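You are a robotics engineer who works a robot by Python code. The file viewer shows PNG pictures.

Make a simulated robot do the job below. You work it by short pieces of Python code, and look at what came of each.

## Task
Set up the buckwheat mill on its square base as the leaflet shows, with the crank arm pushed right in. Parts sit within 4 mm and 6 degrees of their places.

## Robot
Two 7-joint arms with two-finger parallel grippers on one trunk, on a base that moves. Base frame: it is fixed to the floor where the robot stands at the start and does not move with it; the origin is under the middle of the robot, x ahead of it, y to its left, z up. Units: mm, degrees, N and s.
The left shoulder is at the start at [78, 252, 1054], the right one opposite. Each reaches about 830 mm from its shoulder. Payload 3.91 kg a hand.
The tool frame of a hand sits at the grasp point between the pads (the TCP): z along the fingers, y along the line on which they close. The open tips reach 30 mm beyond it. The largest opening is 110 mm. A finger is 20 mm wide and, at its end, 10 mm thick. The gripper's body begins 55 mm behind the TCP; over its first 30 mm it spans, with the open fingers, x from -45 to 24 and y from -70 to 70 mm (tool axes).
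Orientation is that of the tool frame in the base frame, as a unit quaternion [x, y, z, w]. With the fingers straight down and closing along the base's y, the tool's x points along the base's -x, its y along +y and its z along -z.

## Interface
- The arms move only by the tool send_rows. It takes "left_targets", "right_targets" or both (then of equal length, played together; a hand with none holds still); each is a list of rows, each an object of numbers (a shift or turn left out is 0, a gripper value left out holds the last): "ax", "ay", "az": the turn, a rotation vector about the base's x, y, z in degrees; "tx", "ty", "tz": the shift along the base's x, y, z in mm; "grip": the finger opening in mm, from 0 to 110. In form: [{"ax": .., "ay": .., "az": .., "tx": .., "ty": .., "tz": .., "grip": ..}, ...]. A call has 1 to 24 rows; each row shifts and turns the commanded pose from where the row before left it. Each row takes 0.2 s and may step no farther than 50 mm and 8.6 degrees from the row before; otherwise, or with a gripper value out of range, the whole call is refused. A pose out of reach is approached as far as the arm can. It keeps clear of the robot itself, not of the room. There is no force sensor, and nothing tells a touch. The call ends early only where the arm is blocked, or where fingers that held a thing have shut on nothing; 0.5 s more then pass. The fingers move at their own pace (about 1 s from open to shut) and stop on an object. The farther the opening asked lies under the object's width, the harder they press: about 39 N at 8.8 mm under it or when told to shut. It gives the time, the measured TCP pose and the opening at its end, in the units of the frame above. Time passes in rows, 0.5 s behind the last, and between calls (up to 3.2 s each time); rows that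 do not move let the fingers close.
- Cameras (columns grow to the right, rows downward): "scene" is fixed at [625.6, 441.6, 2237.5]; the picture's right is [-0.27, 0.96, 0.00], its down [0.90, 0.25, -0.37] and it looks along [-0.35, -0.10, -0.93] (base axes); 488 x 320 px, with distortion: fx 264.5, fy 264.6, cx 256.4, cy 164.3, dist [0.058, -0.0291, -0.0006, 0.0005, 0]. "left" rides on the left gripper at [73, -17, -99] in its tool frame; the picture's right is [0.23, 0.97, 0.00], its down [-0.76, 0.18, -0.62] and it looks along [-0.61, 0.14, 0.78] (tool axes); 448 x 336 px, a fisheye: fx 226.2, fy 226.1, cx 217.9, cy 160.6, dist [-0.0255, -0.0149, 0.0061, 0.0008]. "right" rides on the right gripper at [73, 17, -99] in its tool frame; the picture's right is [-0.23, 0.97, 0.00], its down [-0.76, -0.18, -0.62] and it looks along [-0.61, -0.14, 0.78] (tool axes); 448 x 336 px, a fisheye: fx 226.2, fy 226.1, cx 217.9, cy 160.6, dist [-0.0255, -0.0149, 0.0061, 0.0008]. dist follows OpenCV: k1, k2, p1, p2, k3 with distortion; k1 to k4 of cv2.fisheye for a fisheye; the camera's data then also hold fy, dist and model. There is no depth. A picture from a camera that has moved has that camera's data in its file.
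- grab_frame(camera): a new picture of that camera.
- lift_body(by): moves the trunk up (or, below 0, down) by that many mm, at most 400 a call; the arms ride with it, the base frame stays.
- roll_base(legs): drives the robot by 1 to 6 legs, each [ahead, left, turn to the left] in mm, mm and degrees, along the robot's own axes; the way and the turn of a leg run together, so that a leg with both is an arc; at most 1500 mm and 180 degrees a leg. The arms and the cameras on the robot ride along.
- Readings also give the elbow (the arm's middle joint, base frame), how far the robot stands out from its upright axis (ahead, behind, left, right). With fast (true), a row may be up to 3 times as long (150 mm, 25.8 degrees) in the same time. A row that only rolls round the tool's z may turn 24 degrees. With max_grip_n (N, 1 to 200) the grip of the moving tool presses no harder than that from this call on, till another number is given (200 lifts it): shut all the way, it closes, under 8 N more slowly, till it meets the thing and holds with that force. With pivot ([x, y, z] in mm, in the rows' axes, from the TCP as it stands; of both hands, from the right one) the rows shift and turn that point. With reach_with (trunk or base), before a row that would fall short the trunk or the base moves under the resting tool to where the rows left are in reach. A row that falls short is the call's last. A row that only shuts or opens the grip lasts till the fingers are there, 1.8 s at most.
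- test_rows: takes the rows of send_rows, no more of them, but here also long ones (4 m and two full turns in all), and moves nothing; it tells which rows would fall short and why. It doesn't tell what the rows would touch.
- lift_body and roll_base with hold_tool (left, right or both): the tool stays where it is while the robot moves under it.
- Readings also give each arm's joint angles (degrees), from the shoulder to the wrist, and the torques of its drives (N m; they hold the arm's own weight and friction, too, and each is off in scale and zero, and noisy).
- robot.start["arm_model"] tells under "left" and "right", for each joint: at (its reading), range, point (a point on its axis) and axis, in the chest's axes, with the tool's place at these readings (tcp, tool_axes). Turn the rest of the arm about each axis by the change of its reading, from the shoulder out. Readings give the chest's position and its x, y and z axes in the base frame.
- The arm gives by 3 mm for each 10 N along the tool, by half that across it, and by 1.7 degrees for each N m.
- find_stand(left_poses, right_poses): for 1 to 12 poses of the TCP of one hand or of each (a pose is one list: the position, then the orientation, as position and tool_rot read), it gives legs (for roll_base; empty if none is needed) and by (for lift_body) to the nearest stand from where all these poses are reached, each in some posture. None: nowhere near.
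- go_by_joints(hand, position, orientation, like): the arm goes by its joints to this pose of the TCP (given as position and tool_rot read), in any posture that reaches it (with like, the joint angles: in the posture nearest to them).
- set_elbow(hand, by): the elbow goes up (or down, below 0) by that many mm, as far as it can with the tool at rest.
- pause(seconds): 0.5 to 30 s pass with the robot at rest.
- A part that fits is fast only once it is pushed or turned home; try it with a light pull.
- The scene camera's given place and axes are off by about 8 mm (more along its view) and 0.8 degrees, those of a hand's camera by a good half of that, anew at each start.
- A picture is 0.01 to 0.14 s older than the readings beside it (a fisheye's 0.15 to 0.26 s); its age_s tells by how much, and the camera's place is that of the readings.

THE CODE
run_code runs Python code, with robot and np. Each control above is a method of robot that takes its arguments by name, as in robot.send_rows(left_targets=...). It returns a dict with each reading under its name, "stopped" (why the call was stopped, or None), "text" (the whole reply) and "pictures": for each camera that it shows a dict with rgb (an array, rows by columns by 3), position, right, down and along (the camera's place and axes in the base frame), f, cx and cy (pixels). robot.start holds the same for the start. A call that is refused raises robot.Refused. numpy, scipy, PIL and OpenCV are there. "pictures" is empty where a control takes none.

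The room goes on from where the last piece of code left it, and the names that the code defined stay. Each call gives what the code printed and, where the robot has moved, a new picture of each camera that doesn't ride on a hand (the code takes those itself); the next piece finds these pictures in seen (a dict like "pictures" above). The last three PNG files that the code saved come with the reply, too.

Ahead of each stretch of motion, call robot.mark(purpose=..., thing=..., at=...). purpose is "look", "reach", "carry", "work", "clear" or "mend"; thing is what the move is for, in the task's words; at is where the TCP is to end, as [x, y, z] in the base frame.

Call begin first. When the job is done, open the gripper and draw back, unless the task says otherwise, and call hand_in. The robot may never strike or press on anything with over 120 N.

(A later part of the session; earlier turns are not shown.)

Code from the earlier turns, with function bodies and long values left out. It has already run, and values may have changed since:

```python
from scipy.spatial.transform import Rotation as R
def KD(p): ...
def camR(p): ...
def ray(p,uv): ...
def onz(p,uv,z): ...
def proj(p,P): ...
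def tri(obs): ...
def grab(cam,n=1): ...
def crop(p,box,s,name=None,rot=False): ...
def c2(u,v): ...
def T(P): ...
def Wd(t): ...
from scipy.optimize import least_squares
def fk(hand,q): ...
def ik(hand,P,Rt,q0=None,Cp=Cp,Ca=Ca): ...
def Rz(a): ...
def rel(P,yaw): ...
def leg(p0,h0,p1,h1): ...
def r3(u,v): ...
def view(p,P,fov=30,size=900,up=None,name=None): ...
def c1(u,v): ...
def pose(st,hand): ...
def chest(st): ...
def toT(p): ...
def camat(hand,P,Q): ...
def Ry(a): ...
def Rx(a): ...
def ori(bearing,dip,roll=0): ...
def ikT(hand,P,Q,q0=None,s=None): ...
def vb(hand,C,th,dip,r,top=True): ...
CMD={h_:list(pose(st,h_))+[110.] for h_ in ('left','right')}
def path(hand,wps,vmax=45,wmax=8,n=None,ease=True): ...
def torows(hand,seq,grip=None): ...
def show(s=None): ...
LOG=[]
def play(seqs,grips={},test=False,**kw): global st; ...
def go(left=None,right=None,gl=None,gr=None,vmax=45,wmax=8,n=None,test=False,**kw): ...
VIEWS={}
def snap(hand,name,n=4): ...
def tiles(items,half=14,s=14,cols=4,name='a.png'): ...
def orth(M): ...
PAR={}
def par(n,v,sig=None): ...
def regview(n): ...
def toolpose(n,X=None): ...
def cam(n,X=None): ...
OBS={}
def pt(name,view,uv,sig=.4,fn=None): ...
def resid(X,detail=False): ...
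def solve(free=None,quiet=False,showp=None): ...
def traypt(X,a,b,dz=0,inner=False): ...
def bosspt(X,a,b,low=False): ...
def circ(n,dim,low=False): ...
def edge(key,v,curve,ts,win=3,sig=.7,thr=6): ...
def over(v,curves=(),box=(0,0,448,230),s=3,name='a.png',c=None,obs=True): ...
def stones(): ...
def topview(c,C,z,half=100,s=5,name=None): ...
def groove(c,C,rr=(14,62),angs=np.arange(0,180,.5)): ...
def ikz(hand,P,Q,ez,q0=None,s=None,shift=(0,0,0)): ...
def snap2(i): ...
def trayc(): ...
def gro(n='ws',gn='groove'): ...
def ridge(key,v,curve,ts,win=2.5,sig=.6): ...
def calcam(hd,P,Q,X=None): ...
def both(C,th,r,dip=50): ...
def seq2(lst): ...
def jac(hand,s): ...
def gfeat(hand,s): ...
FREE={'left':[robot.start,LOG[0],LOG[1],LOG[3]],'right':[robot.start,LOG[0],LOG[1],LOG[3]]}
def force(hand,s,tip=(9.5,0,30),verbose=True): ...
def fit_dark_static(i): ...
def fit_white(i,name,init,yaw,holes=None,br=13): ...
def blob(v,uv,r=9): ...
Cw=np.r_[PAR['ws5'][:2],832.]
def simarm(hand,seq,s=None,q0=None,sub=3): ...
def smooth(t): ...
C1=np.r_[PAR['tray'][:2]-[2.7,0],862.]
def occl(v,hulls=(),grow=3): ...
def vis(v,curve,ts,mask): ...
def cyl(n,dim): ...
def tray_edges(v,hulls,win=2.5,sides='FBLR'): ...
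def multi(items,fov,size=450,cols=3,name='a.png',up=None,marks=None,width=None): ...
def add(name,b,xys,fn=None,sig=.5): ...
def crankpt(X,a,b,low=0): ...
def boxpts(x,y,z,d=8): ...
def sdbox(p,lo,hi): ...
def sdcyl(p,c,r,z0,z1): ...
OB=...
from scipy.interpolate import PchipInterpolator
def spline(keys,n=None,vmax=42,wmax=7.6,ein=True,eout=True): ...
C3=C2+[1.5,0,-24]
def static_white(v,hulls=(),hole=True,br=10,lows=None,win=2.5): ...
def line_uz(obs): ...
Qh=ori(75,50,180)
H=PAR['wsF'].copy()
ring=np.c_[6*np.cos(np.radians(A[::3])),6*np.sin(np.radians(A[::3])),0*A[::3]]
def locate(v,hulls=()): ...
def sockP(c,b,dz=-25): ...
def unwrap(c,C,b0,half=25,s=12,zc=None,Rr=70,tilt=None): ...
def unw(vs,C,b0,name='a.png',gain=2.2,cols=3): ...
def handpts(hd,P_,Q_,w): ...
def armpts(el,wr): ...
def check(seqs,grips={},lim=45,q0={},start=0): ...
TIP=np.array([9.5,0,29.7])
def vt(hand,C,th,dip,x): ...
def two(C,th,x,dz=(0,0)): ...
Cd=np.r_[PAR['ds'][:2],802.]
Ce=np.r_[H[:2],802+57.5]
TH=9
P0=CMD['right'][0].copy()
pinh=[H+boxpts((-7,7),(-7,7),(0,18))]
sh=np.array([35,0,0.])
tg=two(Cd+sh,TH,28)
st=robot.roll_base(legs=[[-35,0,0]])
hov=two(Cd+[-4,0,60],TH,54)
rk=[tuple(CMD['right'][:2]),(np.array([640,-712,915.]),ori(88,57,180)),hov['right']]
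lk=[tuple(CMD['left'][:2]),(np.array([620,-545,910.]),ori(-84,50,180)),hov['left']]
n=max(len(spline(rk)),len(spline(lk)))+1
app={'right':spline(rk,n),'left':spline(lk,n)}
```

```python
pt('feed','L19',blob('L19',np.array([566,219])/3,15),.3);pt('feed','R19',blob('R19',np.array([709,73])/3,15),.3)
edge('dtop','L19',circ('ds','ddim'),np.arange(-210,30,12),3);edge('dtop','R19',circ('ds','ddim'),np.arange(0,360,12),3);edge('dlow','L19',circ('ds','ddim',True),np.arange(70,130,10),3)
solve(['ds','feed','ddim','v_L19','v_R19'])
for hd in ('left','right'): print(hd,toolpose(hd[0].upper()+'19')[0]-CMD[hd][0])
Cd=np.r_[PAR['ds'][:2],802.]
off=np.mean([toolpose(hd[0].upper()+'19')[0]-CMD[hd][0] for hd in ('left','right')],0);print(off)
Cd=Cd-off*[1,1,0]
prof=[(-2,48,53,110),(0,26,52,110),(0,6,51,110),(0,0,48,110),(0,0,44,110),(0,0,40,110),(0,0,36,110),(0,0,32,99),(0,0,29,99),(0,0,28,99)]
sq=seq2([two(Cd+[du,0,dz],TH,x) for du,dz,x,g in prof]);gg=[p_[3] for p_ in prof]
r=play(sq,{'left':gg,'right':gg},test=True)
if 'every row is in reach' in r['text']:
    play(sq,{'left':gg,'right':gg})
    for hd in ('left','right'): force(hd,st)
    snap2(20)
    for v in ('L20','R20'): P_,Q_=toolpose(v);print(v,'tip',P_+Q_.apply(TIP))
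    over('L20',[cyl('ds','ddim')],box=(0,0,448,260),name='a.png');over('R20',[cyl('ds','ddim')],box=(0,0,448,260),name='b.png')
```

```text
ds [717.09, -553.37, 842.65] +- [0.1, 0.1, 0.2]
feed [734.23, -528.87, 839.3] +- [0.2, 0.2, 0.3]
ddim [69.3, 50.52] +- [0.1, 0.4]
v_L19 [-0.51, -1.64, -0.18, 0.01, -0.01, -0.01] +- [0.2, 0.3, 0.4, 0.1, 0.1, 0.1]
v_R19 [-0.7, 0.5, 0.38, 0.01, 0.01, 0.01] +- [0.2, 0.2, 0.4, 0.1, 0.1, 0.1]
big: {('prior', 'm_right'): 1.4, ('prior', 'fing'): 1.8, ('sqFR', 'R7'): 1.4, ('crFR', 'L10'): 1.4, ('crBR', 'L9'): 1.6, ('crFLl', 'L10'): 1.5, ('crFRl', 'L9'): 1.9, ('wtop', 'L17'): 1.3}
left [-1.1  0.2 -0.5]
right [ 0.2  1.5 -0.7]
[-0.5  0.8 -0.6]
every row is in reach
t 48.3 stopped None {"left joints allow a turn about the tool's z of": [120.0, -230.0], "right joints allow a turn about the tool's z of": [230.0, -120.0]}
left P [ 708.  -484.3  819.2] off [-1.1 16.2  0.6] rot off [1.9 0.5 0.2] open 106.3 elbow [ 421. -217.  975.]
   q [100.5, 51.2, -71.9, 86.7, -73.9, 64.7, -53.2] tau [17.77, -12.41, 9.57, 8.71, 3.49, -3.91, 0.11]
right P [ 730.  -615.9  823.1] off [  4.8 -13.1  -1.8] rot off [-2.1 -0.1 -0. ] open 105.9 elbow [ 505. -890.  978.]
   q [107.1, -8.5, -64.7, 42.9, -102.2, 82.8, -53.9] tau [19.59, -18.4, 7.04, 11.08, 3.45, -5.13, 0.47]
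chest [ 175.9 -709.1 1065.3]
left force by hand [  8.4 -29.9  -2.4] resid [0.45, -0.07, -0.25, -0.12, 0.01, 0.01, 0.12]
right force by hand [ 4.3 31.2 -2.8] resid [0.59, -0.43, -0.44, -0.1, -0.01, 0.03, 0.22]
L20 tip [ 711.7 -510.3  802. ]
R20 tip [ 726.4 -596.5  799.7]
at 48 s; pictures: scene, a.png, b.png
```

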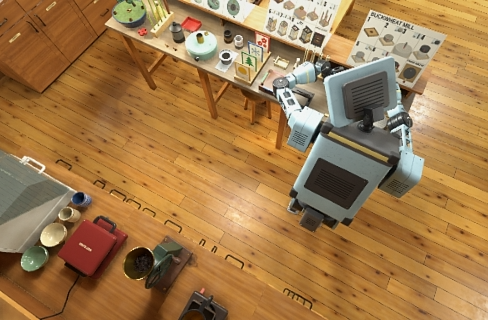

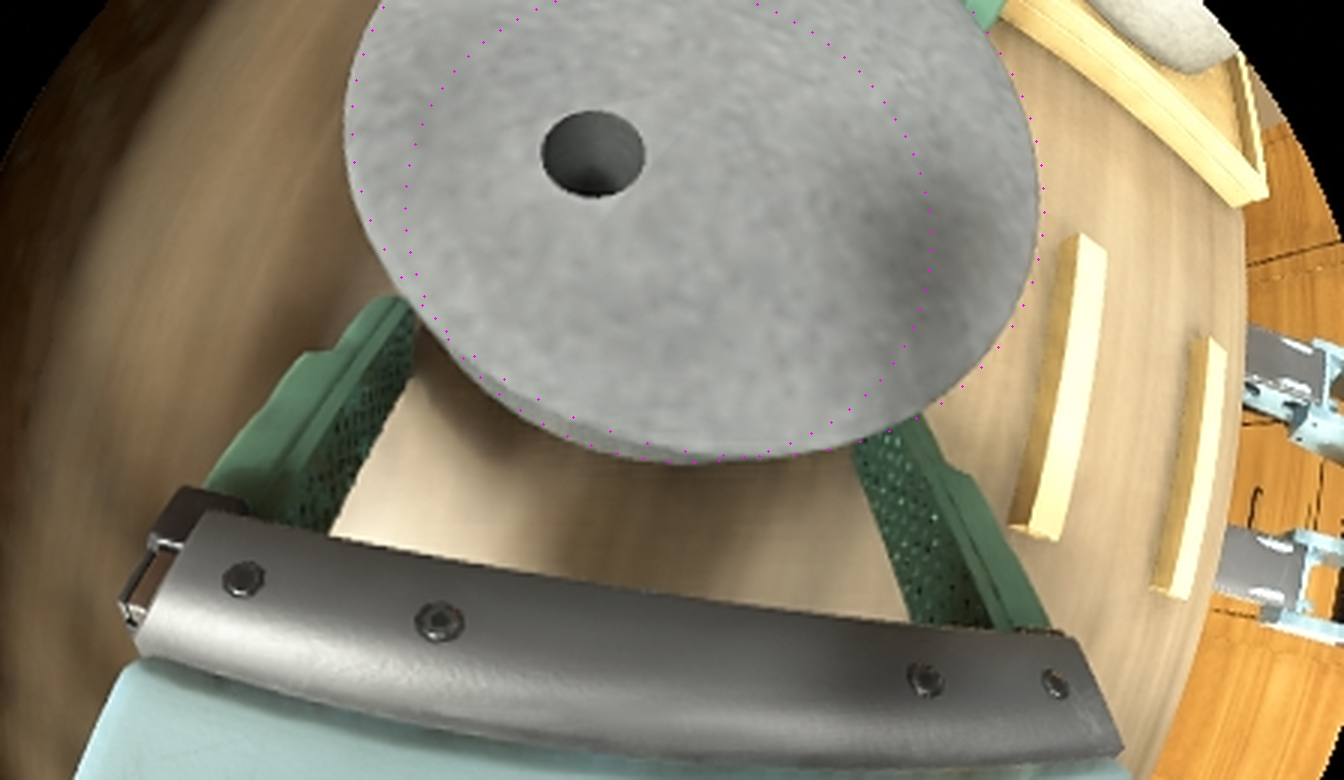

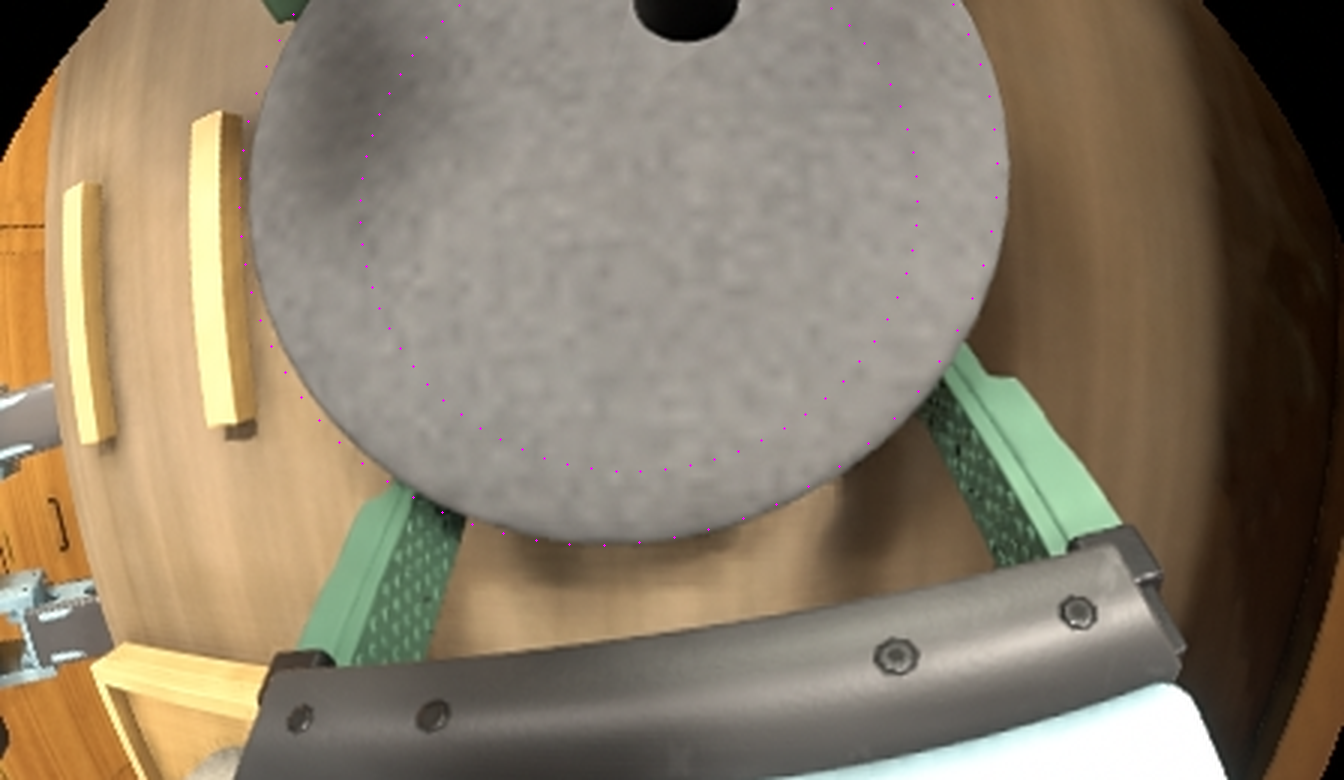

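```python
Cw0=np.array([546.67,-553.54,838.])
DATA=[(LOG[2],4,both(Cw0,5,68.5)),(LOG[4],6,both(Cw,5,54)),(LOG[5],7,both(Cw+[0,0,12],5,54)),(LOG[6],9,both(C1,-12.5,54)),(LOG[7],10,both(C3,-12.3,54)),(st,20,two(Cd,TH,28))]
def fitC():
    global CJ
    M=[];b=[];W_=np.r_[[1/.8]*3,[1/.2]*3]
    for s,i,cm in DATA:
        for hd in ('left','right'):
            F_=force(hd,s,verbose=False);J=jac(hd,s);P_,Q_=toolpose(hd[0].upper()+str(i))
            tau=J@np.r_[F_,np.cross(Q_.apply(TIP)/1000,F_)]
            M.append(-(J.T*tau)*np.r_[[1000]*3,[57.3]*3][:,None]*W_[:,None])
            b.append(np.r_[P_-cm[hd][0],(Q_*cm[hd][1].inv()).as_rotvec(degrees=True)]*W_)
    from scipy.optimize import nnls
    CJ=nnls(np.vstack(M+[np.eye(7)/.004]),np.concatenate(b+[np.full(7,.003/.004)]))[0]
    print('joint stiffness Nm/rad',(1/np.maximum(CJ,1e-6)).round())
    for m_,y in zip(M,b): print('obs',y/W_,'resid',(y-m_@CJ)/W_)
fitC()
for s,i,cm in DATA: print(i,[force(hd,s,verbose=False) for hd in ('left','right')],chest(s)[0],np.degrees(np.arcsin(chest(s)[1][0,2])).round(2))
```

```text
joint stiffness Nm/rad [1000000.    1005. 1000000.   11540.     217.     202.     168.]
obs [-0.8  7.9  0.5  0.9  0.2  0.1] resid [ 0.1  2.2  2.6 -0.3  0.1  0.1]
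obs [ 0.9 -8.3 -0.9 -1.3 -0.2 -0.2] resid [-1.5 -1.2  3.5  0.3 -0.2  0.2]
obs [-0.8 15.9  1.2  2.8  0.4  0.4] resid [1.2 4.  5.3 0.4 0.  0.3]
obs [  1.8 -15.4  -1.3  -2.6  -0.2  -0.1] resid [-2.8 -2.2  6.9  0.2 -0.2  0.5]
obs [ 1.2 16.1 -2.8  2.9  0.4  0.5] resid [2.3 3.9 1.6 0.3 0.4 0.3]
obs [  3.9 -14.5  -9.   -3.8  -0.2  -0.1] resid [-2.2  1.9  1.1 -0.2 -0.2  0.8]
obs [ 5.7 15.9 -5.1  3.3 -0.3  0.3] resid [ 0.2  1.   1.3  0.5  0.2 -0.3]
obs [ -1.5 -14.2  -6.5  -3.3   1.   -0.4] resid [-1.2 -0.7  0.3  0.1  0.4  0.1]
obs [ 4.6 15.6 -0.   2.8 -0.4  0.1] resid [-0.5  1.6  5.9  0.3 -0.1 -0.5]
obs [ -3.2 -14.9  -2.3  -2.8   0.5  -0.6] resid [-2.7 -2.3  3.8  0.2 -0.  -0.2]
obs [-1.4 15.7  0.8  1.8  0.4  0.2] resid [-0.4  3.4  3.4  0.3  0.2 -0.2]
obs [  4.5 -13.8  -1.5  -2.1  -0.2   0. ] resid [ 0.2  0.9  2.1 -0.2 -0.4  0.6]
4 [array([  3.6, -23.9,  -0.6]), array([ 0.6, 27.4, -2.8])] [ 213.6 -708.2 1064.7] 32.68
6 [array([  9.6, -48. ,  -2.4]), array([ 0.6, 47.3, -1.7])] [ 212.6 -708.5 1065.3] 32.66
7 [array([  3., -46.,   7.]), array([-0.6, 48.2, 12.5])] [ 213.6 -707.8 1065.1] 32.77
9 [array([ -6.8, -45.8,   8.7]), array([ 9.6, 45.9, 10.3])] [ 213.4 -709.2 1064.2] 32.82
10 [array([ -5.9, -45.5,   1.4]), array([11.2, 46. ,  1.3])] [ 212.2 -708.7 1064.8] 32.74
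20 [array([  8.4, -29.9,  -2.4]), array([ 4.3, 31.2, -2.8])] [ 175.9 -709.1 1065.3] 32.63
at 48 s; pictures: none, as the robot has not moved
```

```python
from scipy.optimize import nnls
SC=np.r_[[1000]*3,[57.3]*3]
def feats(J,Q_,F_):
    w=np.r_[F_,np.cross(Q_.apply(TIP)/1000,F_)];tau=J@w;z=Q_.apply([0,0,1.])
    return -np.c_[J.T*tau,np.r_[F_,0,0,0]*.1,np.r_[z*(z@F_),0,0,0]*.1,np.r_[0,0,0,w[3:]]*10,np.r_[0,0,F_[2],0,0,0]*.1]*SC[:,None]
def fitC(verbose=True):
    global CJ
    M=[];b=[];W_=np.r_[[1/.8]*3,[1/.2]*3]
    for s,i,cm in DATA:
        for hd in ('left','right'):
            P_,Q_=toolpose(hd[0].upper()+str(i))
            M.append(feats(jac(hd,s),Q_,force(hd,s,verbose=False))*W_[:,None]);b.append(np.r_[P_-cm[hd][0],(Q_*cm[hd][1].inv()).as_rotvec(degrees=True)]*W_)
    k=M[0].shape[1];CJ=nnls(np.vstack(M+[np.eye(k)/.004]),np.concatenate(b+[np.full(k,.001/.004)]))[0]
    print('c*1000',(CJ*1000).round(2).tolist())
    if verbose:
        for m_,y in zip(M,b): print('obs',y/W_,'resid',(y-m_@CJ)/W_)
fitC()
# parallel model: joint springs plus a tool spring
SAM=[]
for s,i,cm in DATA:
    for hd in ('left','right'):
        P_,Q_=toolpose(hd[0].upper()+str(i));F_=force(hd,s,verbose=False)
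        SAM.append((jac(hd,s),np.r_[F_,np.cross(Q_.apply(TIP)/1000,F_)],np.r_[P_-cm[hd][0],(Q_*cm[hd][1].inv()).as_rotvec(degrees=True)]))
def parmodel(x,J,w):
    k=np.exp(x);K=np.diag(k[:7])+J@np.diag([k[7]]*3+[k[8]]*3)@J.T
    return -(J.T@np.linalg.solve(K,J@w))*SC
x0=np.log([500,500,300,300,60,60,40,1500,20.]);W_=np.r_[[1/.8]*3,[1/.2]*3]
r_=least_squares(lambda x:np.concatenate([(parmodel(x,J,w)-y)*W_ for J,w,y in SAM]+[(x-x0)/2]),x0);print(np.exp(r_.x).round(),r_.cost)
for J,w,y in SAM: print(y-parmodel(r_.x,J,w))
```

```text
c*1000 [0.87, 0.54, 0.44, 0.49, 2.82, 1.85, 2.25, 1.48, 1.11, 3.07, 1.1]
obs [-0.8  7.9  0.5  0.9  0.2  0.1] resid [-0.6 -0.2  0.5 -0.4  0.1 -0. ]
obs [ 0.9 -8.3 -0.9 -1.3 -0.2 -0.2] resid [-1.   0.5 -1.6  0.1 -0.2 -0. ]
obs [-0.8 15.9  1.2  2.8  0.4  0.4] resid [ 0.3 -0.2  0.7  0.2 -0.   0.2]
obs [  1.8 -15.4  -1.3  -2.6  -0.2  -0.1] resid [-1.5 -0.2 -0.6 -0.  -0.2  0.1]
obs [ 1.2 16.1 -2.8  2.9  0.4  0.5] resid [ 0.7  0.4  0.7 -0.2  0.3 -0.1]
obs [  3.9 -14.5  -9.   -3.8  -0.2  -0.1] resid [ 0.5  1.6 -0.5 -0.  -0.4  0.3]
obs [ 5.7 15.9 -5.1  3.3 -0.3  0.3] resid [ 0.5  0.3  0.1  0.2  0.2 -0.1]
obs [ -1.5 -14.2  -6.5  -3.3   1.   -0.4] resid [ 0.1  0.5 -0.6  0.1  0.1  0.1]
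obs [ 4.6 15.6 -0.   2.8 -0.4  0.1] resid [-0.8  0.   1.3  0.2 -0.  -0.3]
obs [ -3.2 -14.9  -2.3  -2.8   0.5  -0.6] resid [-1.6  0.1 -0.7  0.1 -0.1 -0.2]
obs [-1.4 15.7  0.8  1.8  0.4  0.2] resid [-0.3  2.4  0.6  0.2  0.1 -0.1]
obs [  4.5 -13.8  -1.5  -2.1  -0.2   0. ] resid [ 1.5 -0.3 -1.3  0.1 -0.4  0.2]
[  16.  190.   42.  175.   84.   56.   21. 1995.   14.] 81.526588781368
[-0.6 -0.3  1.6 -0.4  0.1 -0.1]
[-0.9  0.1 -0.8  0.2 -0.1 -0.2]
[ 0.3 -0.4  3.1  0.1 -0.1 -0. ]
[-1.2 -0.7  0.4  0.1 -0.  -0.2]
[ 0.8 -0.4  2.   0.3 -0.  -0.2]
[ 1.2  1.6 -1.1 -0.4 -0.3 -0.1]
[ 1.1 -0.4  0.4  0.   0.2  0.1]
[ 0.1  1.5  0.3 -0.2  0.1  0.2]
[-0.1 -0.2  2.3 -0.2  0.1 -0. ]
[-1.8  0.5  1.   0.  -0.1 -0.1]
[ 0.2  3.9  0.9  0.6 -0.   0. ]
[ 3.4 -2.1 -1.5  0.  -0.7 -0.3]
at 48 s; pictures: none, as the robot has not moved
```

```python
def fit_dark(i,name,init,yaw,feedL,win=5,quiet=False,showp=None):
    par(name,np.r_[init[:3],0,0] if len(init)==3 else init,[50,50,50,6,6]);par('g'+name,[yaw],[10])
    Lv,Rv='L%d'%i,'R%d'%i;free=[name,'g'+name,'v_'+Lv,'v_'+Rv]
    fo=PAR['feed']-PAR['ds'];fr=np.hypot(*fo[:2])
    def fe(X):
        c=X[name];return (c[:3]+(R.from_rotvec([c[3],c[4],0],degrees=True)*Rz(X['g'+name][0])).apply([fr,0,fo[2]]))[None]
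    pt('feed',Lv,blob(Lv,np.array(feedL)/3,22),.3,fe)
    d=yaw-55
    for k,w in enumerate((win,3,2)):
        edge('dtop',Lv,circ(name,'ddim'),np.r_[np.arange(-240,-130,9),np.arange(-50,30,9)]+d,w)
        edge('dtop',Rv,circ(name,'ddim'),np.arange(0,360,9),w)
        edge('dlow',Lv,circ(name,'ddim',True),np.arange(65,100,8)+d,w)
        solve(free,quiet or k<2)
for k in [k for k in OBS if k in (('sqFR','R7'),('crBR','L9'),('crFRl','L9'),('crFLl','L10'),('crFR','L10'),('wtop','L17'))]: OBS.pop(k)
fit_dark(20,'ds20',PAR['ds']+[2,0,0],55,(593,153))
def jacq(hand,q): return jac(hand,dict(st,**{hand+'_joint angles':q}))
ACT0={hd:toolpose(hd[0].upper()+'20') for hd in ('left','right')}
tip0={hd:ACT0[hd][0]+ACT0[hd][1].apply(TIP) for hd in ACT0};G0=(tip0['left']+tip0['right'])/2
ax0=tip0['left']-tip0['right'];print('tips',tip0,ax0);ax0=ax0/np.linalg.norm(ax0)
RES={}
for hd in ACT0:
    y=np.r_[ACT0[hd][0]-CMD[hd][0],(ACT0[hd][1]*CMD[hd][1].inv()).as_rotvec(degrees=True)]
    RES[hd]=y-feats(jac(hd,st),ACT0[hd][1],force(hd,st,verbose=False))@CJ
print(RES)
def hold(keys):
    """keys: (shift of the grip's centre, turn, squeeze N, weight borne 0..1, share of the start's residual, left-right dz)"""
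    out={}
    for hd,sg in (('left',-1),('right',1)):
        act=[(G0+np.array(k[0])+Rz(k[1]).apply(ACT0[hd][0]-G0),Rz(k[1])*ACT0[hd][1]) for k in keys]
        o=simarm(hd,act);sq_=[]
        for k,(P_,Q_),x in zip(keys,act,o):
            F_=Rz(k[1]).apply(ax0)*sg*k[2]+[0,0,10.3*k[3]]
            d=feats(jacq(hd,x[0]),Q_,F_)@CJ+RES[hd]*k[4]
            sq_.append((P_-d[:3]+[0,0,-sg*k[5]/2],R.from_rotvec(-d[3:],degrees=True)*Q_))
        out[hd]=sq_
    return out
keys=[((0,0,0),0,35,0,1,0),((0,0,0),0,39,.3,1.1,0),((0,0,0),0,39,.7,1.1,0),((0,0,2),0,39,1,1.1,0),((-1,0,6),0,39,1,1.1,0),((-2,0,9),0,39,1,1.1,0)]
sq=hold(keys)
for hd in sq: print(hd,[(p-CMD[hd][0]) for p,q in sq[hd]])
r=play(sq,test=True)
```

```text
ds20 [719.01, -553.2, 842.38, 0.35, 0.05] +- [0.6, 0.5, 0.6, 0.3, 0.4]
gds20 [54.7] +- [0.6]
v_L20 [0.49, -0.2, -0.31, 0.0, -0.0, 0.01] +- [0.6, 0.5, 0.6, 0.1, 0.1, 0.1]
v_R20 [-0.49, 0.2, 0.31, 0.0, 0.0, 0.01] +- [0.6, 0.5, 0.6, 0.1, 0.1, 0.1]
big: {('prior', 'm_right'): 1.4, ('prior', 'fing'): 1.8}
tips {'left': array([ 712.2, -510.5,  801.6]), 'right': array([ 725.9, -596.3,  800. ])} [-13.8  85.9   1.6]
{'left': array([ 0.2,  2.1,  0.3,  0.2,  0.1, -0.1]), 'right': array([ 1. , -0. , -1. ,  0.1, -0.3,  0.2])}
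left [array([-0.9, -2.4,  0.9]), array([-0.5, -4.4,  3. ]), array([-0. , -4.5,  5.8]), array([ 0.3, -4.5,  9.9]), array([-0.7, -4.5, 13.8]), array([-1.8, -4.4, 16.8])]
right [array([-3.9,  3.2,  1.6]), array([-4.6,  5.3,  4. ]), array([-4.3,  5.6,  6.8]), array([-4. ,  5.7, 10.8]), array([-5. ,  5.6, 14.8]), array([-6. ,  5.5, 17.8])]
every row is in reach
at 48 s; pictures: scene
```

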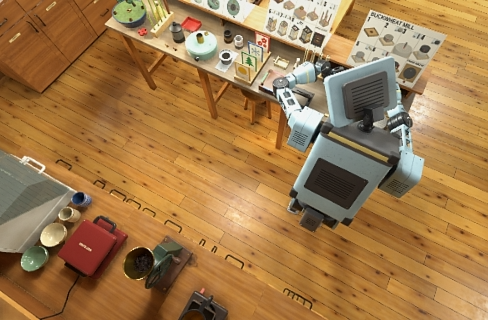

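```python
robot.mark(purpose='carry',thing='dark upper millstone onto the pivot pin',at=Wd(two(Ce,-46,44)['right'][0]).tolist())
play(sq)
for hd in ('left','right'): force(hd,st)
snap2(21)
print(blob('L20',np.array([593,153])/3,22),blob('L21',np.array([593,153])/3,22))
for v in ('L21','R21'): P_,Q_=toolpose(v);print(v,'tip',P_+Q_.apply(TIP))
fit_dark(21,'ds21',PAR['ds20'][:3]+[-2,0,9],55,(593,153),win=8)
over('L21',[cyl('ds21','ddim')],box=(0,0,448,260),name='a.png');over('R21',[cyl('ds21','ddim')],box=(0,0,448,260),name='b.png')
```

```text
t 50.0 stopped None {"left joints allow a turn about the tool's z of": [120.0, -230.0], "right joints allow a turn about the tool's z of": [230.0, -120.0]}
left P [ 707.4 -483.4  828.5] off [ 0.1 21.5 -6.9] rot off [3.  0.9 0.5] open 106.3 elbow [ 422. -219.  979.]
   q [101.2, 51.6, -71.2, 87.5, -73.5, 65.8, -52.5] tau [23.49, -19.17, 15.34, 12.91, 6.07, -5.65, 0.05]
right P [ 728.8 -617.3  834.2] off [  9.6 -20.   -8.5] rot off [-3.6 -0.5 -1. ] open 105.9 elbow [ 510. -891.  980.]
   q [107.8, -8.0, -64.5, 44.6, -101.9, 84.0, -52.3] tau [22.68, -26.14, 11.09, 16.85, 6.79, -5.79, 0.29]
chest [ 179.1 -708.4 1066.5]
left force by hand [  8.4 -40.5   9.5] resid [0.2, -0.75, 0.29, -0.02, -0.08, 0.12, 0.08]
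right force by hand [-4.7 39.5  9. ] resid [-0.26, 0.62, -0.02, 0.35, 0.05, -0.03, 0.11]
[197.1  51.1] [196.9  51.6]
L21 tip [ 710.6 -509.6  811.3]
R21 tip [ 725.2 -597.3  809.9]
ds21 [717.93, -552.53, 852.56, -0.53, 0.11] +- [0.6, 0.8, 0.6, 0.3, 0.4]
gds21 [54.49] +- [0.6]
v_L21 [0.46, -0.86, -0.1, 0.0, -0.0, 0.0] +- [0.6, 0.7, 0.5, 0.1, 0.1, 0.1]
v_R21 [-0.46, 0.86, 0.1, 0.0, 0.0, 0.0] +- [0.6, 0.7, 0.5, 0.1, 0.1, 0.1]
big: {('prior', 'm_right'): 1.4, ('prior', 'fing'): 1.8}
at 50 s; pictures: scene, a.png, b.png
```

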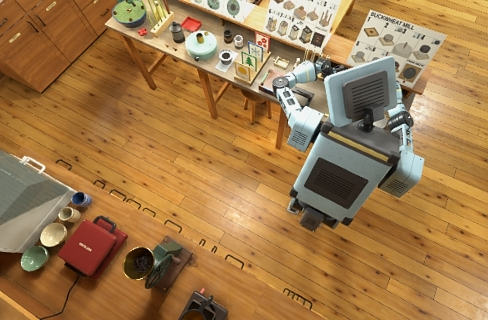

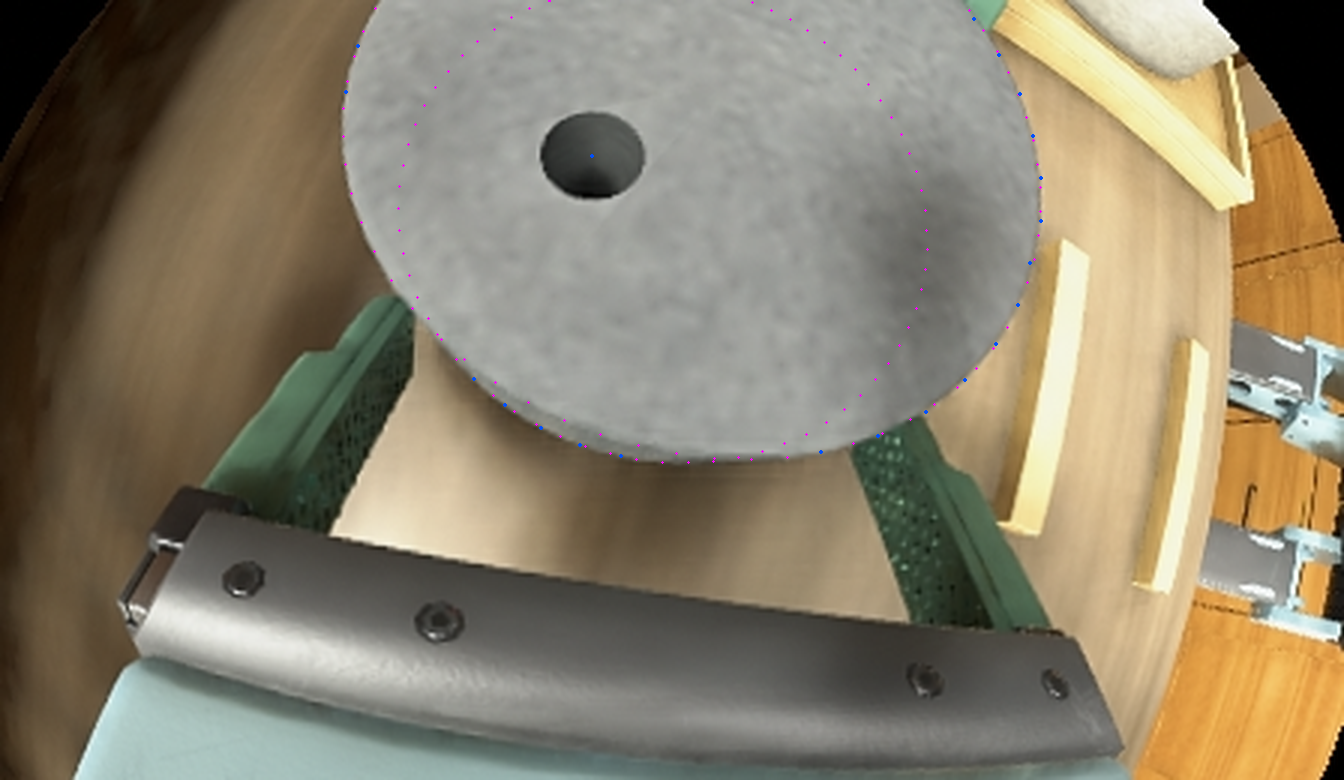

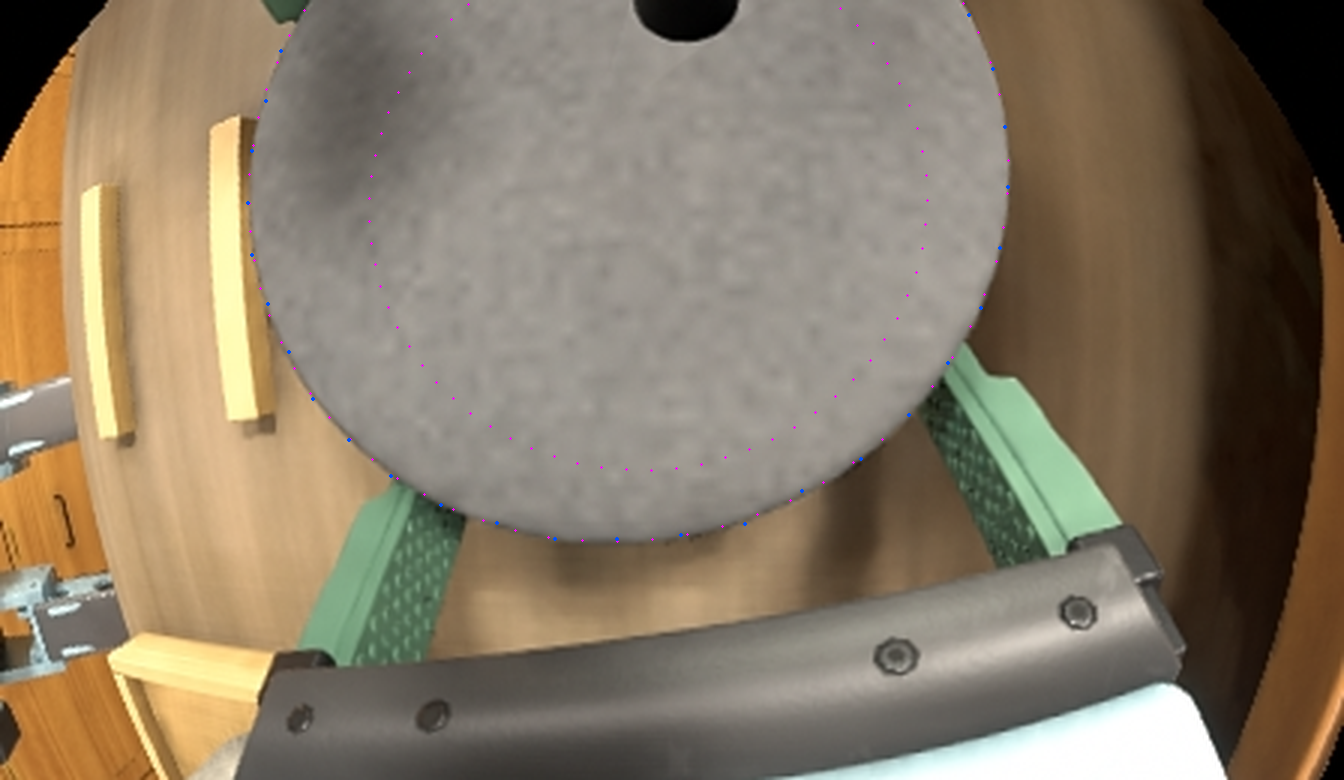

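```python
DATA.append((st,21,{hd:tuple(CMD[hd][:2]) for hd in CMD}))
OB.pop('dark',None)
Dend=np.r_[H[:2]-PAR['ds20'][:2],84];TURN=-54.7
way=np.array([(-2,0,9),(-12,-2,38),(-45,-40,82),(-100,-145,96),(Dend[0]+12,Dend[1]+22,94),Dend]);turn=np.array([0,0,-7,-32,-50,TURN])
s_=np.r_[0,np.cumsum(np.linalg.norm(np.diff(way,axis=0),axis=1))];n=20
w=np.minimum(np.minimum(np.arange(1,n+1),np.arange(n,0,-1))/4.5,1);t=np.minimum(np.cumsum(w)/w.sum()*s_[-1],s_[-1])
Pk=PchipInterpolator(s_,way)(t);Tk=PchipInterpolator(s_,turn)(t)
keys=[(Pk[i],Tk[i],39+3*t[i]/s_[-1],.95,1.1*(1-Pk[i][0]/Dend[0]),0) for i in range(n)]
sq=hold(keys)
act={hd:[(G0+np.array(k[0])+Rz(k[1]).apply(ACT0[hd][0]-G0),Rz(k[1])*ACT0[hd][1]) for k in keys] for hd in ACT0}
check(act,{'left':106,'right':106});check(sq,{'left':106,'right':106},lim=0)
for k in keys[::2]:
    p=cyl('ds20','ddim')+k[0];print(k[0].round(),round(k[1]),{n_:round(f(p).min()) for n_,f in OB.items() if f(p).min()<35})
r=play(sq,test=True)
```

```text
left end q [113.  14. -74.  75. -67.  90. -73.] elbow [ 528. -413. 1005.] max j4,j6 [97.  89.6] ik err 0.0
right end q [  95.   40.  -54.  136. -109.   99.   39.] elbow [  436. -1160.   945.] max j4,j6 [136.4  99.5] ik err 0.0
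{('left', 'table'): (23, 0), ('left', 'leaflet'): (30, 0), ('left', 'posts'): (12, 0), ('left', 'white'): (28, 19), ('right', 'table'): (25, 0), ('right', 'shelf'): (17, 0), ('right', 'leaflet'): (12, 0), ('right', 'white'): (31, 19), 'hands': (64, 0)}
left end q [112.  13. -73.  75. -64.  89. -72.] elbow [ 528. -418. 1001.] max j4,j6 [97.5 88.8] ik err 0.0
right end q [  95.   39.  -53.  136. -111.   97.   38.] elbow [  437. -1158.   943.] max j4,j6 [136.3  97.5] ik err 0.0
{'hands': (40, 0)}
[-3. -0. 13.] 0 {'table': 25}
[-10.  -2.  34.] 0 {}
[-27. -15.  64.] -2 {}
[-47. -43.  83.] -8 {}
[-66. -75.  90.] -15 {}
[ -83. -111.   95.] -24 {}
[-101. -147.   96.] -33 {'pinset': 33}
[-118. -183.   95.] -42 {'pinset': 21}
[-134. -215.   94.] -50 {}
[-144. -233.   86.] -54 {'white': 30}
every row is in reach
at 50 s; pictures: scene
```

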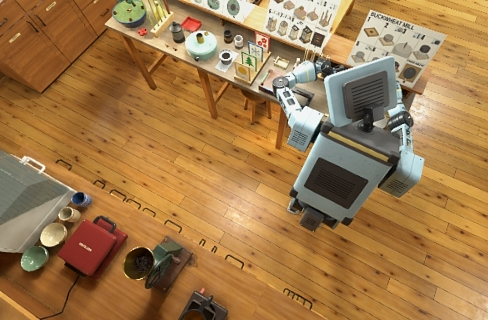

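```python
play(sq)
for hd in ('left','right'): force(hd,st)
snap2(22)
print(blob('L22',np.array([593,153])/3,22))
for v in ('L22','R22'): P_,Q_=toolpose(v);print(v,'tip',P_+Q_.apply(TIP))
fit_dark(22,'ds22',PAR['ds20'][:3]+Dend,0,(593,153),win=8)
over('L22',[cyl('ds22','ddim')]+trayc(),box=(0,0,448,280),name='a.png');over('R22',[cyl('ds22','ddim')]+trayc(),box=(0,0,448,280),name='b.png')
```

```text
t 54.4 stopped None {"left joints allow a turn about the tool's z of": [100.0, -290.0], "right joints allow a turn about the tool's z of": [140.0, -210.0]}
left P [ 625.2 -740.   905.2] off [15.7 14.9 -2.3] rot off [ 1.9 -2.1  1.1] open 106.3 elbow [ 528. -411. 1003.]
   q [112.4, 13.6, -73.2, 74.2, -66.6, 90.2, -72.9] tau [17.97, -22.08, 10.89, 14.23, 8.25, -2.55, 0.12]
right P [ 528.5 -832.8  907.6] off [-8.7 -5.9 -7.4] rot off [-2.5  2.7  0.2] open 105.8 elbow [  437. -1156.   939.]
   q [94.3, 39.1, -52.6, 136.1, -108.9, 100.7, 38.3] tau [21.19, -5.55, 13.83, -2.49, -5.88, -7.99, 0.01]
chest [ 177.7 -708.3 1063.3]
left force by hand [-30.  -29.5   8.2] resid [0.28, -0.71, 0.25, 0.3, -0.09, 0.1, 0.16]
right force by hand [29.  30.4 11.5] resid [-0.07, 1.46, 0.11, -0.42, 0.07, -0.16, -0.14]
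[197.3  50.7]
L22 tip [ 605.6 -758.7  887.5]
R22 tip [ 543.4 -819.4  884.1]
ds22 [574.27, -788.93, 927.73, 0.19, -0.63] +- [0.5, 0.6, 0.5, 0.4, 0.2]
gds22 [-0.04] +- [0.6]
v_L22 [-0.11, 0.07, -0.04, 0.0, -0.0, -0.0] +- [0.5, 0.5, 0.5, 0.1, 0.1, 0.1]
v_R22 [0.11, -0.07, 0.04, -0.0, -0.0, -0.0] +- [0.5, 0.5, 0.5, 0.1, 0.1, 0.1]
big: {('prior', 'm_right'): 1.4, ('prior', 'fing'): 1.8}
at 54 s; pictures: scene, a.png, b.png
```

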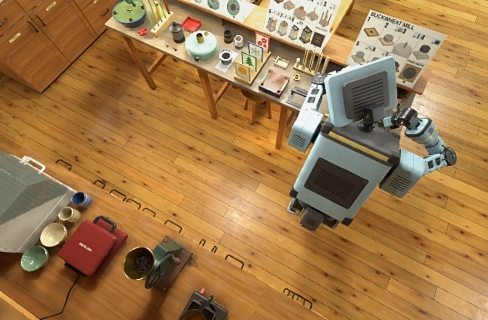

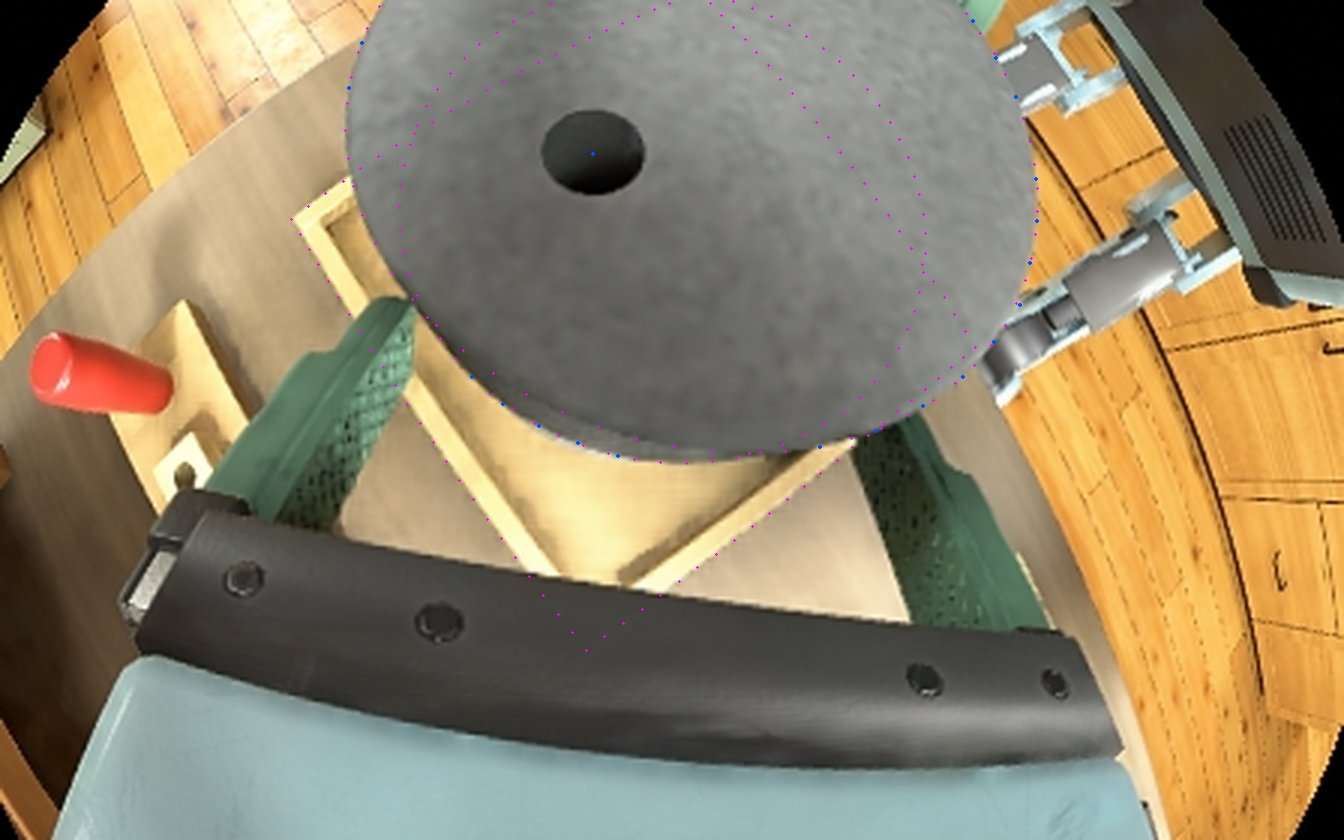

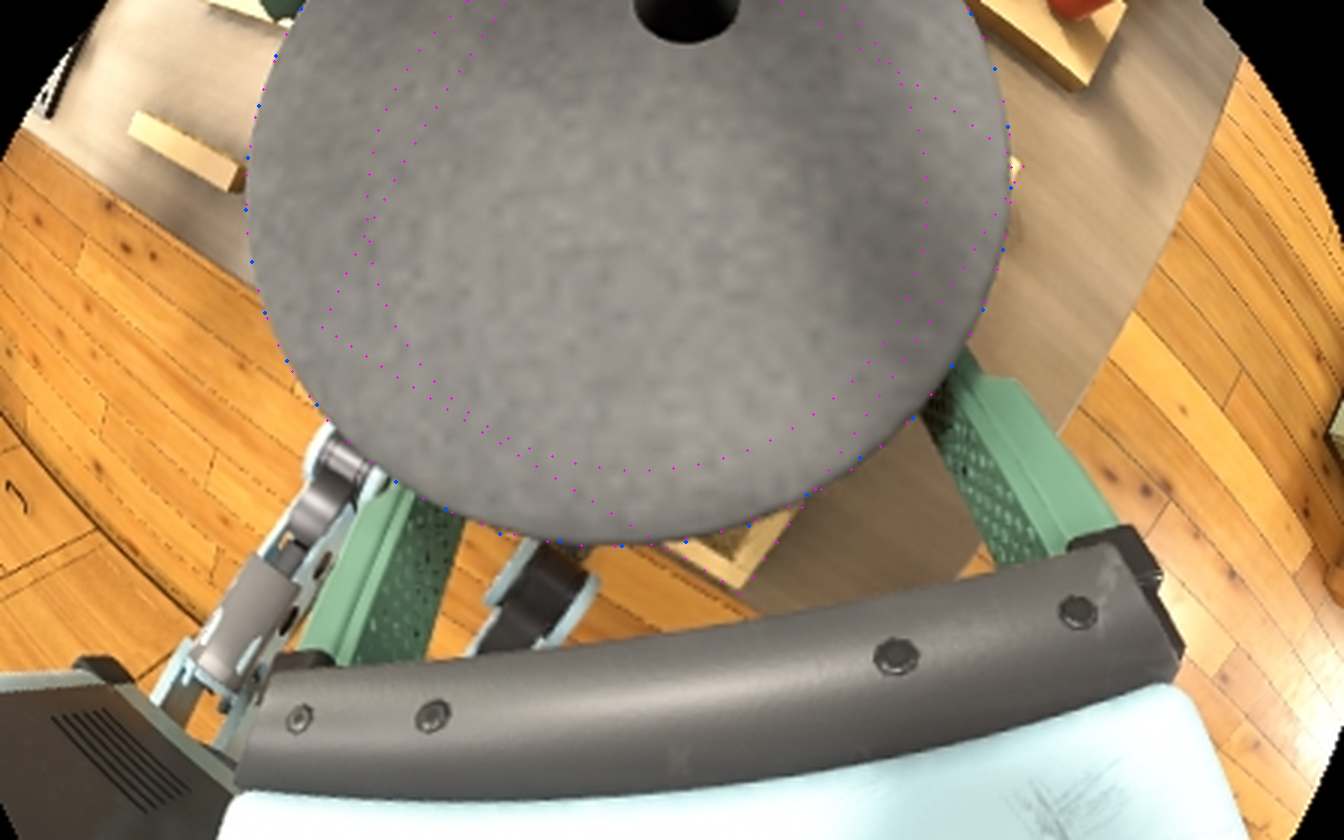

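```python
for it_ in range(2):
    for v in ('L22','R22'): tray_edges(v,[cyl('ds22','ddim')])
    solve(['ds22','gds22','v_L22','v_R22'],it_==0)
pt('htop','L22',np.array([49,367])/3-.33,.6);pt('rackFR','R22',np.array([1088,85])/3-.33,.6)
import time;t0=time.time()
solve(showp=['m_left','m_right','wdim','ddim','ds','tray','wsF','ds22','gds22','v_L22','v_R22','htop','crank','cdim','chole'])
print(time.time()-t0)
H=PAR['wsF'].copy();d=PAR['ds22'];bot=d[:3]+R.from_rotvec([d[3],d[4],0],degrees=True).apply([0,0,-51]);print('bottom centre rel. to hole',(bot-H).round(2).tolist())
```

```text
ds22 [574.69, -788.75, 928.39, 0.03, -0.63] +- [0.3, 0.3, 0.5, 0.4, 0.3]
gds22 [0.08] +- [0.6]
v_L22 [0.3, 0.31, 0.59, 0.05, -0.03, 0.03] +- [0.2, 0.3, 0.5, 0.1, 0.1, 0.1]
v_R22 [0.44, -0.06, 0.68, -0.05, 0.03, 0.01] +- [0.3, 0.3, 0.5, 0.1, 0.1, 0.1]
big: {('prior', 'm_right'): 1.4, ('prior', 'fing'): 1.8}
m_left [-0.13, 0.39, -4.59, -0.65, 0.38, 0.38] +- [0.4, 0.2, 0.6, 0.1, 0.2, 0.1]
m_right [5.7, -2.34, -4.68, 0.35, 0.78, 0.53] +- [0.4, 0.2, 0.6, 0.1, 0.1, 0.1]
wdim [69.06, 52.73] +- [0.1, 0.7]
ds [717.36, -553.16, 842.51] +- [0.3, 0.3, 0.6]
ddim [69.44, 50.44] +- [0.1, 0.5]
chole [753.09, -826.59, 811.74] +- [0.6, 0.4, 0.8]
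htop [752.26, -868.53, 869.42] +- [1.0, 0.6, 1.1]
tray [572.58, -788.76, 805.89, 0.03] +- [0.2, 0.2, 0.6, 0.1]
crank [753.5, -788.85, 810.72, 0.31] +- [0.5, 0.3, 0.8, 0.3]
cdim [12.27, 50.07, 12.4] +- [0.3, 0.2, 0.7]
wsF [573.34, -789.58, 848.57] +- [0.2, 0.2, 0.6]
v_L22 [0.37, 0.37, 0.34, 0.03, -0.03, 0.01] +- [0.3, 0.3, 0.4, 0.1, 0.1, 0.1]
v_R22 [0.14, -0.25, 0.33, -0.03, 0.02, -0.01] +- [0.4, 0.3, 0.5, 0.1, 0.1, 0.1]
ds22 [574.59, -788.89, 927.93, 0.15, -0.64] +- [0.4, 0.4, 0.8, 0.5, 0.3]
gds22 [-0.06] +- [0.6]
big: {('prior', 'm_right'): 1.4, ('prior', 'fing'): 1.8, ('rackFR', 'R1'): 1.4}
32.94221806526184
bottom centre rel. to hole [1.82, 0.83, 28.36]
at 54 s; pictures: none, as the robot has not moved
```

```python
D1=Dend+[-1.7,-.75,0]
keys=[(D1-[0,0,dz],TURN,42,.95,0,0) for dz in (2,6,10,13,16,19.5)]
play(hold(keys))
for hd in ('left','right'): force(hd,st)
snap2(23)
fit_dark(23,'ds23',PAR['ds22'][:3]+[-1.7,-.75,-19.5],0,(593,153),win=8,quiet=True)
for it_ in range(2):
    for v in ('L23','R23'): tray_edges(v,[cyl('ds23','ddim')])
    solve(['ds23','gds23','v_L23','v_R23'],it_==0)
print(PAR['ds23'][:3]-H)
over('L23',[cyl('ds23','ddim')]+trayc(),box=(0,0,448,280),name='a.png')
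```

```text
t 56.0 stopped None {"left joints allow a turn about the tool's z of": [100.0, -290.0], "right joints allow a turn about the tool's z of": [140.0, -220.0]}
left P [ 623.6 -741.1  885.6] off [15.9 14.7 -2.3] rot off [ 1.9 -2.1  1.1] open 106.3 elbow [ 527. -412.  997.]
   q [111.6, 13.9, -75.2, 74.4, -66.7, 88.1, -74.2] tau [16.74, -21.63, 10.44, 13.64, 8.03, -2.14, 0.03]
right P [ 527.9 -835.6  889.5] off [-7.7 -8.  -6.2] rot off [-2.6  2.9  0.2] open 105.8 elbow [  430. -1161.   929.]
   q [91.8, 40.1, -54.0, 136.6, -111.9, 99.0, 37.5] tau [21.74, -6.32, 14.06, -1.32, -5.85, -7.85, 0.1]
chest [ 177.7 -708.2 1062.9]
left force by hand [-29.6 -28.3   7. ] resid [0.07, -0.79, 0.22, -0.33, -0.05, 0.1, 0.08]
right force by hand [28.9 29.7 11.4] resid [0.23, 0.67, -0.12, -0.03, 0.02, -0.07, -0.06]
ds23 [573.03, -790.46, 909.14, 0.12, -0.71] +- [0.3, 0.3, 0.4, 0.4, 0.3]
gds23 [0.35] +- [0.6]
v_L23 [0.09, -0.19, 0.51, 0.0, -0.0, 0.01] +- [0.2, 0.2, 0.4, 0.1, 0.1, 0.1]
v_R23 [-0.77, -0.32, 0.7, -0.02, 0.02, 0.0] +- [0.3, 0.2, 0.4, 0.1, 0.1, 0.1]
big: {('prior', 'm_right'): 1.4, ('prior', 'fing'): 1.8, ('rackFR', 'R1'): 1.4}
[-0.3 -0.9 60.6]
at 56 s; pictures: scene, a.png
```

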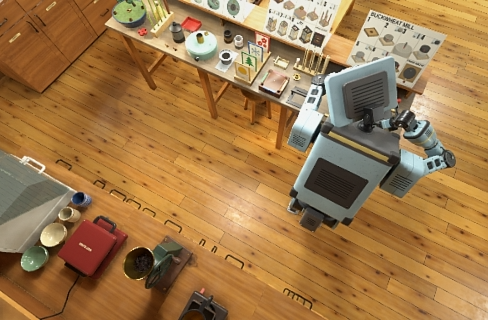

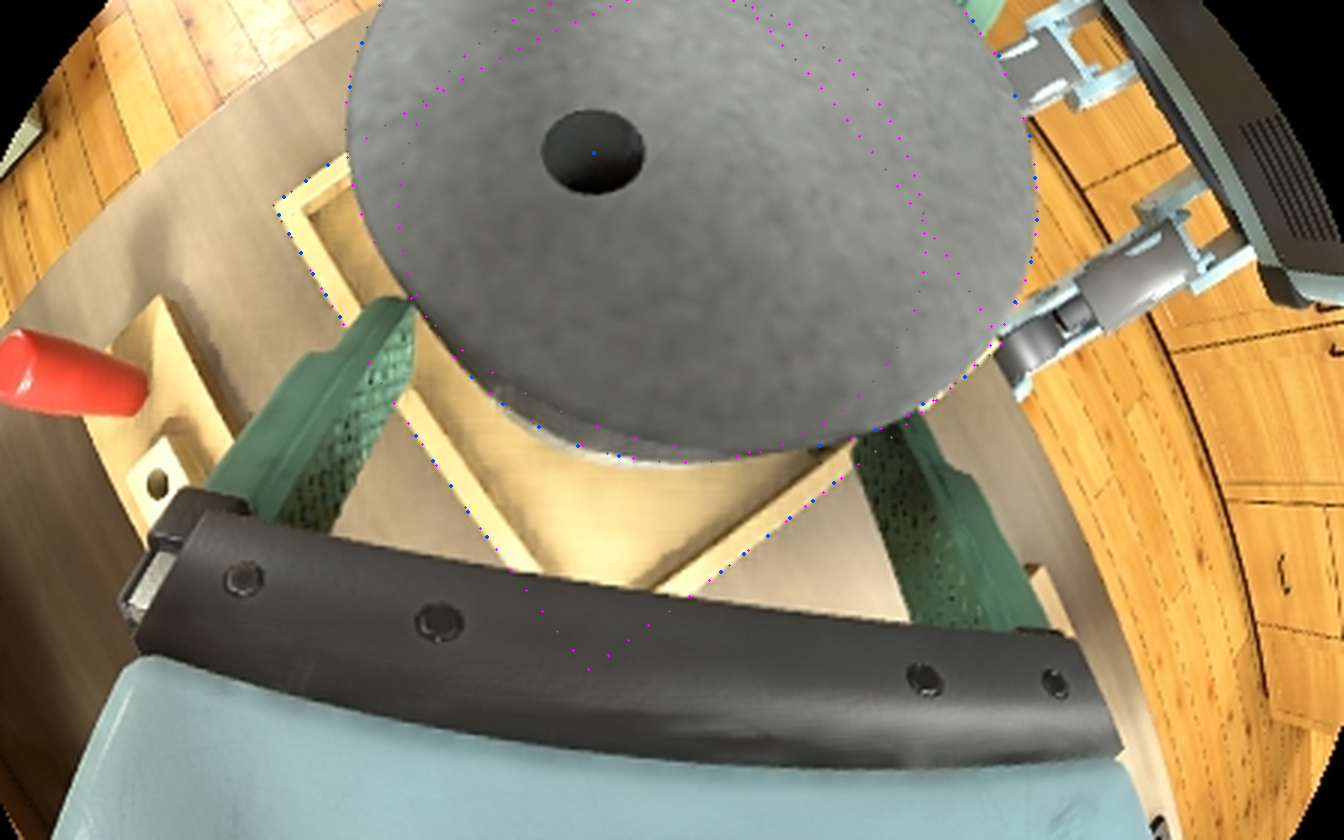

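```python
D2=D1+[.1,.6,0]
keys=[(D2-[0,0,dz],TURN,F_,w_,0,0) for dz,F_,w_ in ((22,42,.95),(25,42,.95),(27.5,42,.95),(29,42,.85),(29.5,41,.45),(29.5,38,0))]
play(hold(keys))
for hd in ('left','right'): force(hd,st)
snap2(24)
fit_dark(24,'ds24',PAR['ds23'][:3]+[0,.6,-9.5],0,(593,153),win=8,quiet=True);OBS.pop(('dlow','L24'),None);OBS.pop(('dlow','L23'),None)
for it_ in range(2):
    for v in ('L24','R24'): tray_edges(v,[cyl('ds24','ddim'),cyl('wsF','wdim')])
    solve(['ds24','gds24','v_L24','v_R24'],it_==0)
print(PAR['ds24'][:3]-H)
over('L24',[cyl('ds24','ddim')]+trayc(),box=(0,0,448,280),name='a.png');over('R24',[cyl('ds24','ddim')]+trayc(),box=(0,0,448,280),name='b.png')
```

```text
t 57.4 stopped None {"left joints allow a turn about the tool's z of": [100.0, -290.0], "right joints allow a turn about the tool's z of": [140.0, -220.0]}
left P [ 623.2 -738.2  875.3] off [14.7 15.6  3.1] rot off [ 1.4 -1.5  1.5] open 106.3 elbow [ 522. -409.  991.]
   q [110.6, 14.1, -75.7, 74.4, -67.3, 87.5, -74.5] tau [12.99, -21.69, 6.41, 12.95, 7.02, -1.13, -0.16]
right P [ 527.8 -834.2  879.3] off [-6.6 -6.5 -1.2] rot off [-1.5  1.9  0.5] open 105.8 elbow [  422. -1161.   921.]
   q [90.3, 40.6, -54.6, 136.7, -113.5, 97.4, 36.5] tau [16.44, -4.07, 9.45, -1.56, -4.47, -6.08, 0.19]
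chest [ 177.9 -707.1 1063.8]
left force by hand [-31.5 -26.5  -1.7] resid [0.62, -1.47, -0.02, -1.01, -0.04, 0.14, -0.08]
right force by hand [25.5 26.1 -2. ] resid [0.14, 0.89, -0.09, -0.01, 0.03, -0.1, 0.03]
ds24 [573.57, -788.72, 899.19, -0.77, 0.37] +- [0.2, 0.3, 0.4, 0.5, 0.3]
gds24 [0.48] +- [0.6]
v_L24 [0.32, -1.4, 0.62, -0.02, -0.01, -0.01] +- [0.2, 0.2, 0.4, 0.1, 0.1, 0.1]
v_R24 [-0.38, -0.55, 0.05, -0.02, 0.02, -0.03] +- [0.3, 0.2, 0.4, 0.1, 0.1, 0.1]
big: {('prior', 'm_right'): 1.4, ('prior', 'fing'): 1.8, ('rackFR', 'R1'): 1.4}
[ 0.2  0.9 50.6]
at 57 s; pictures: scene, a.png, b.png
```

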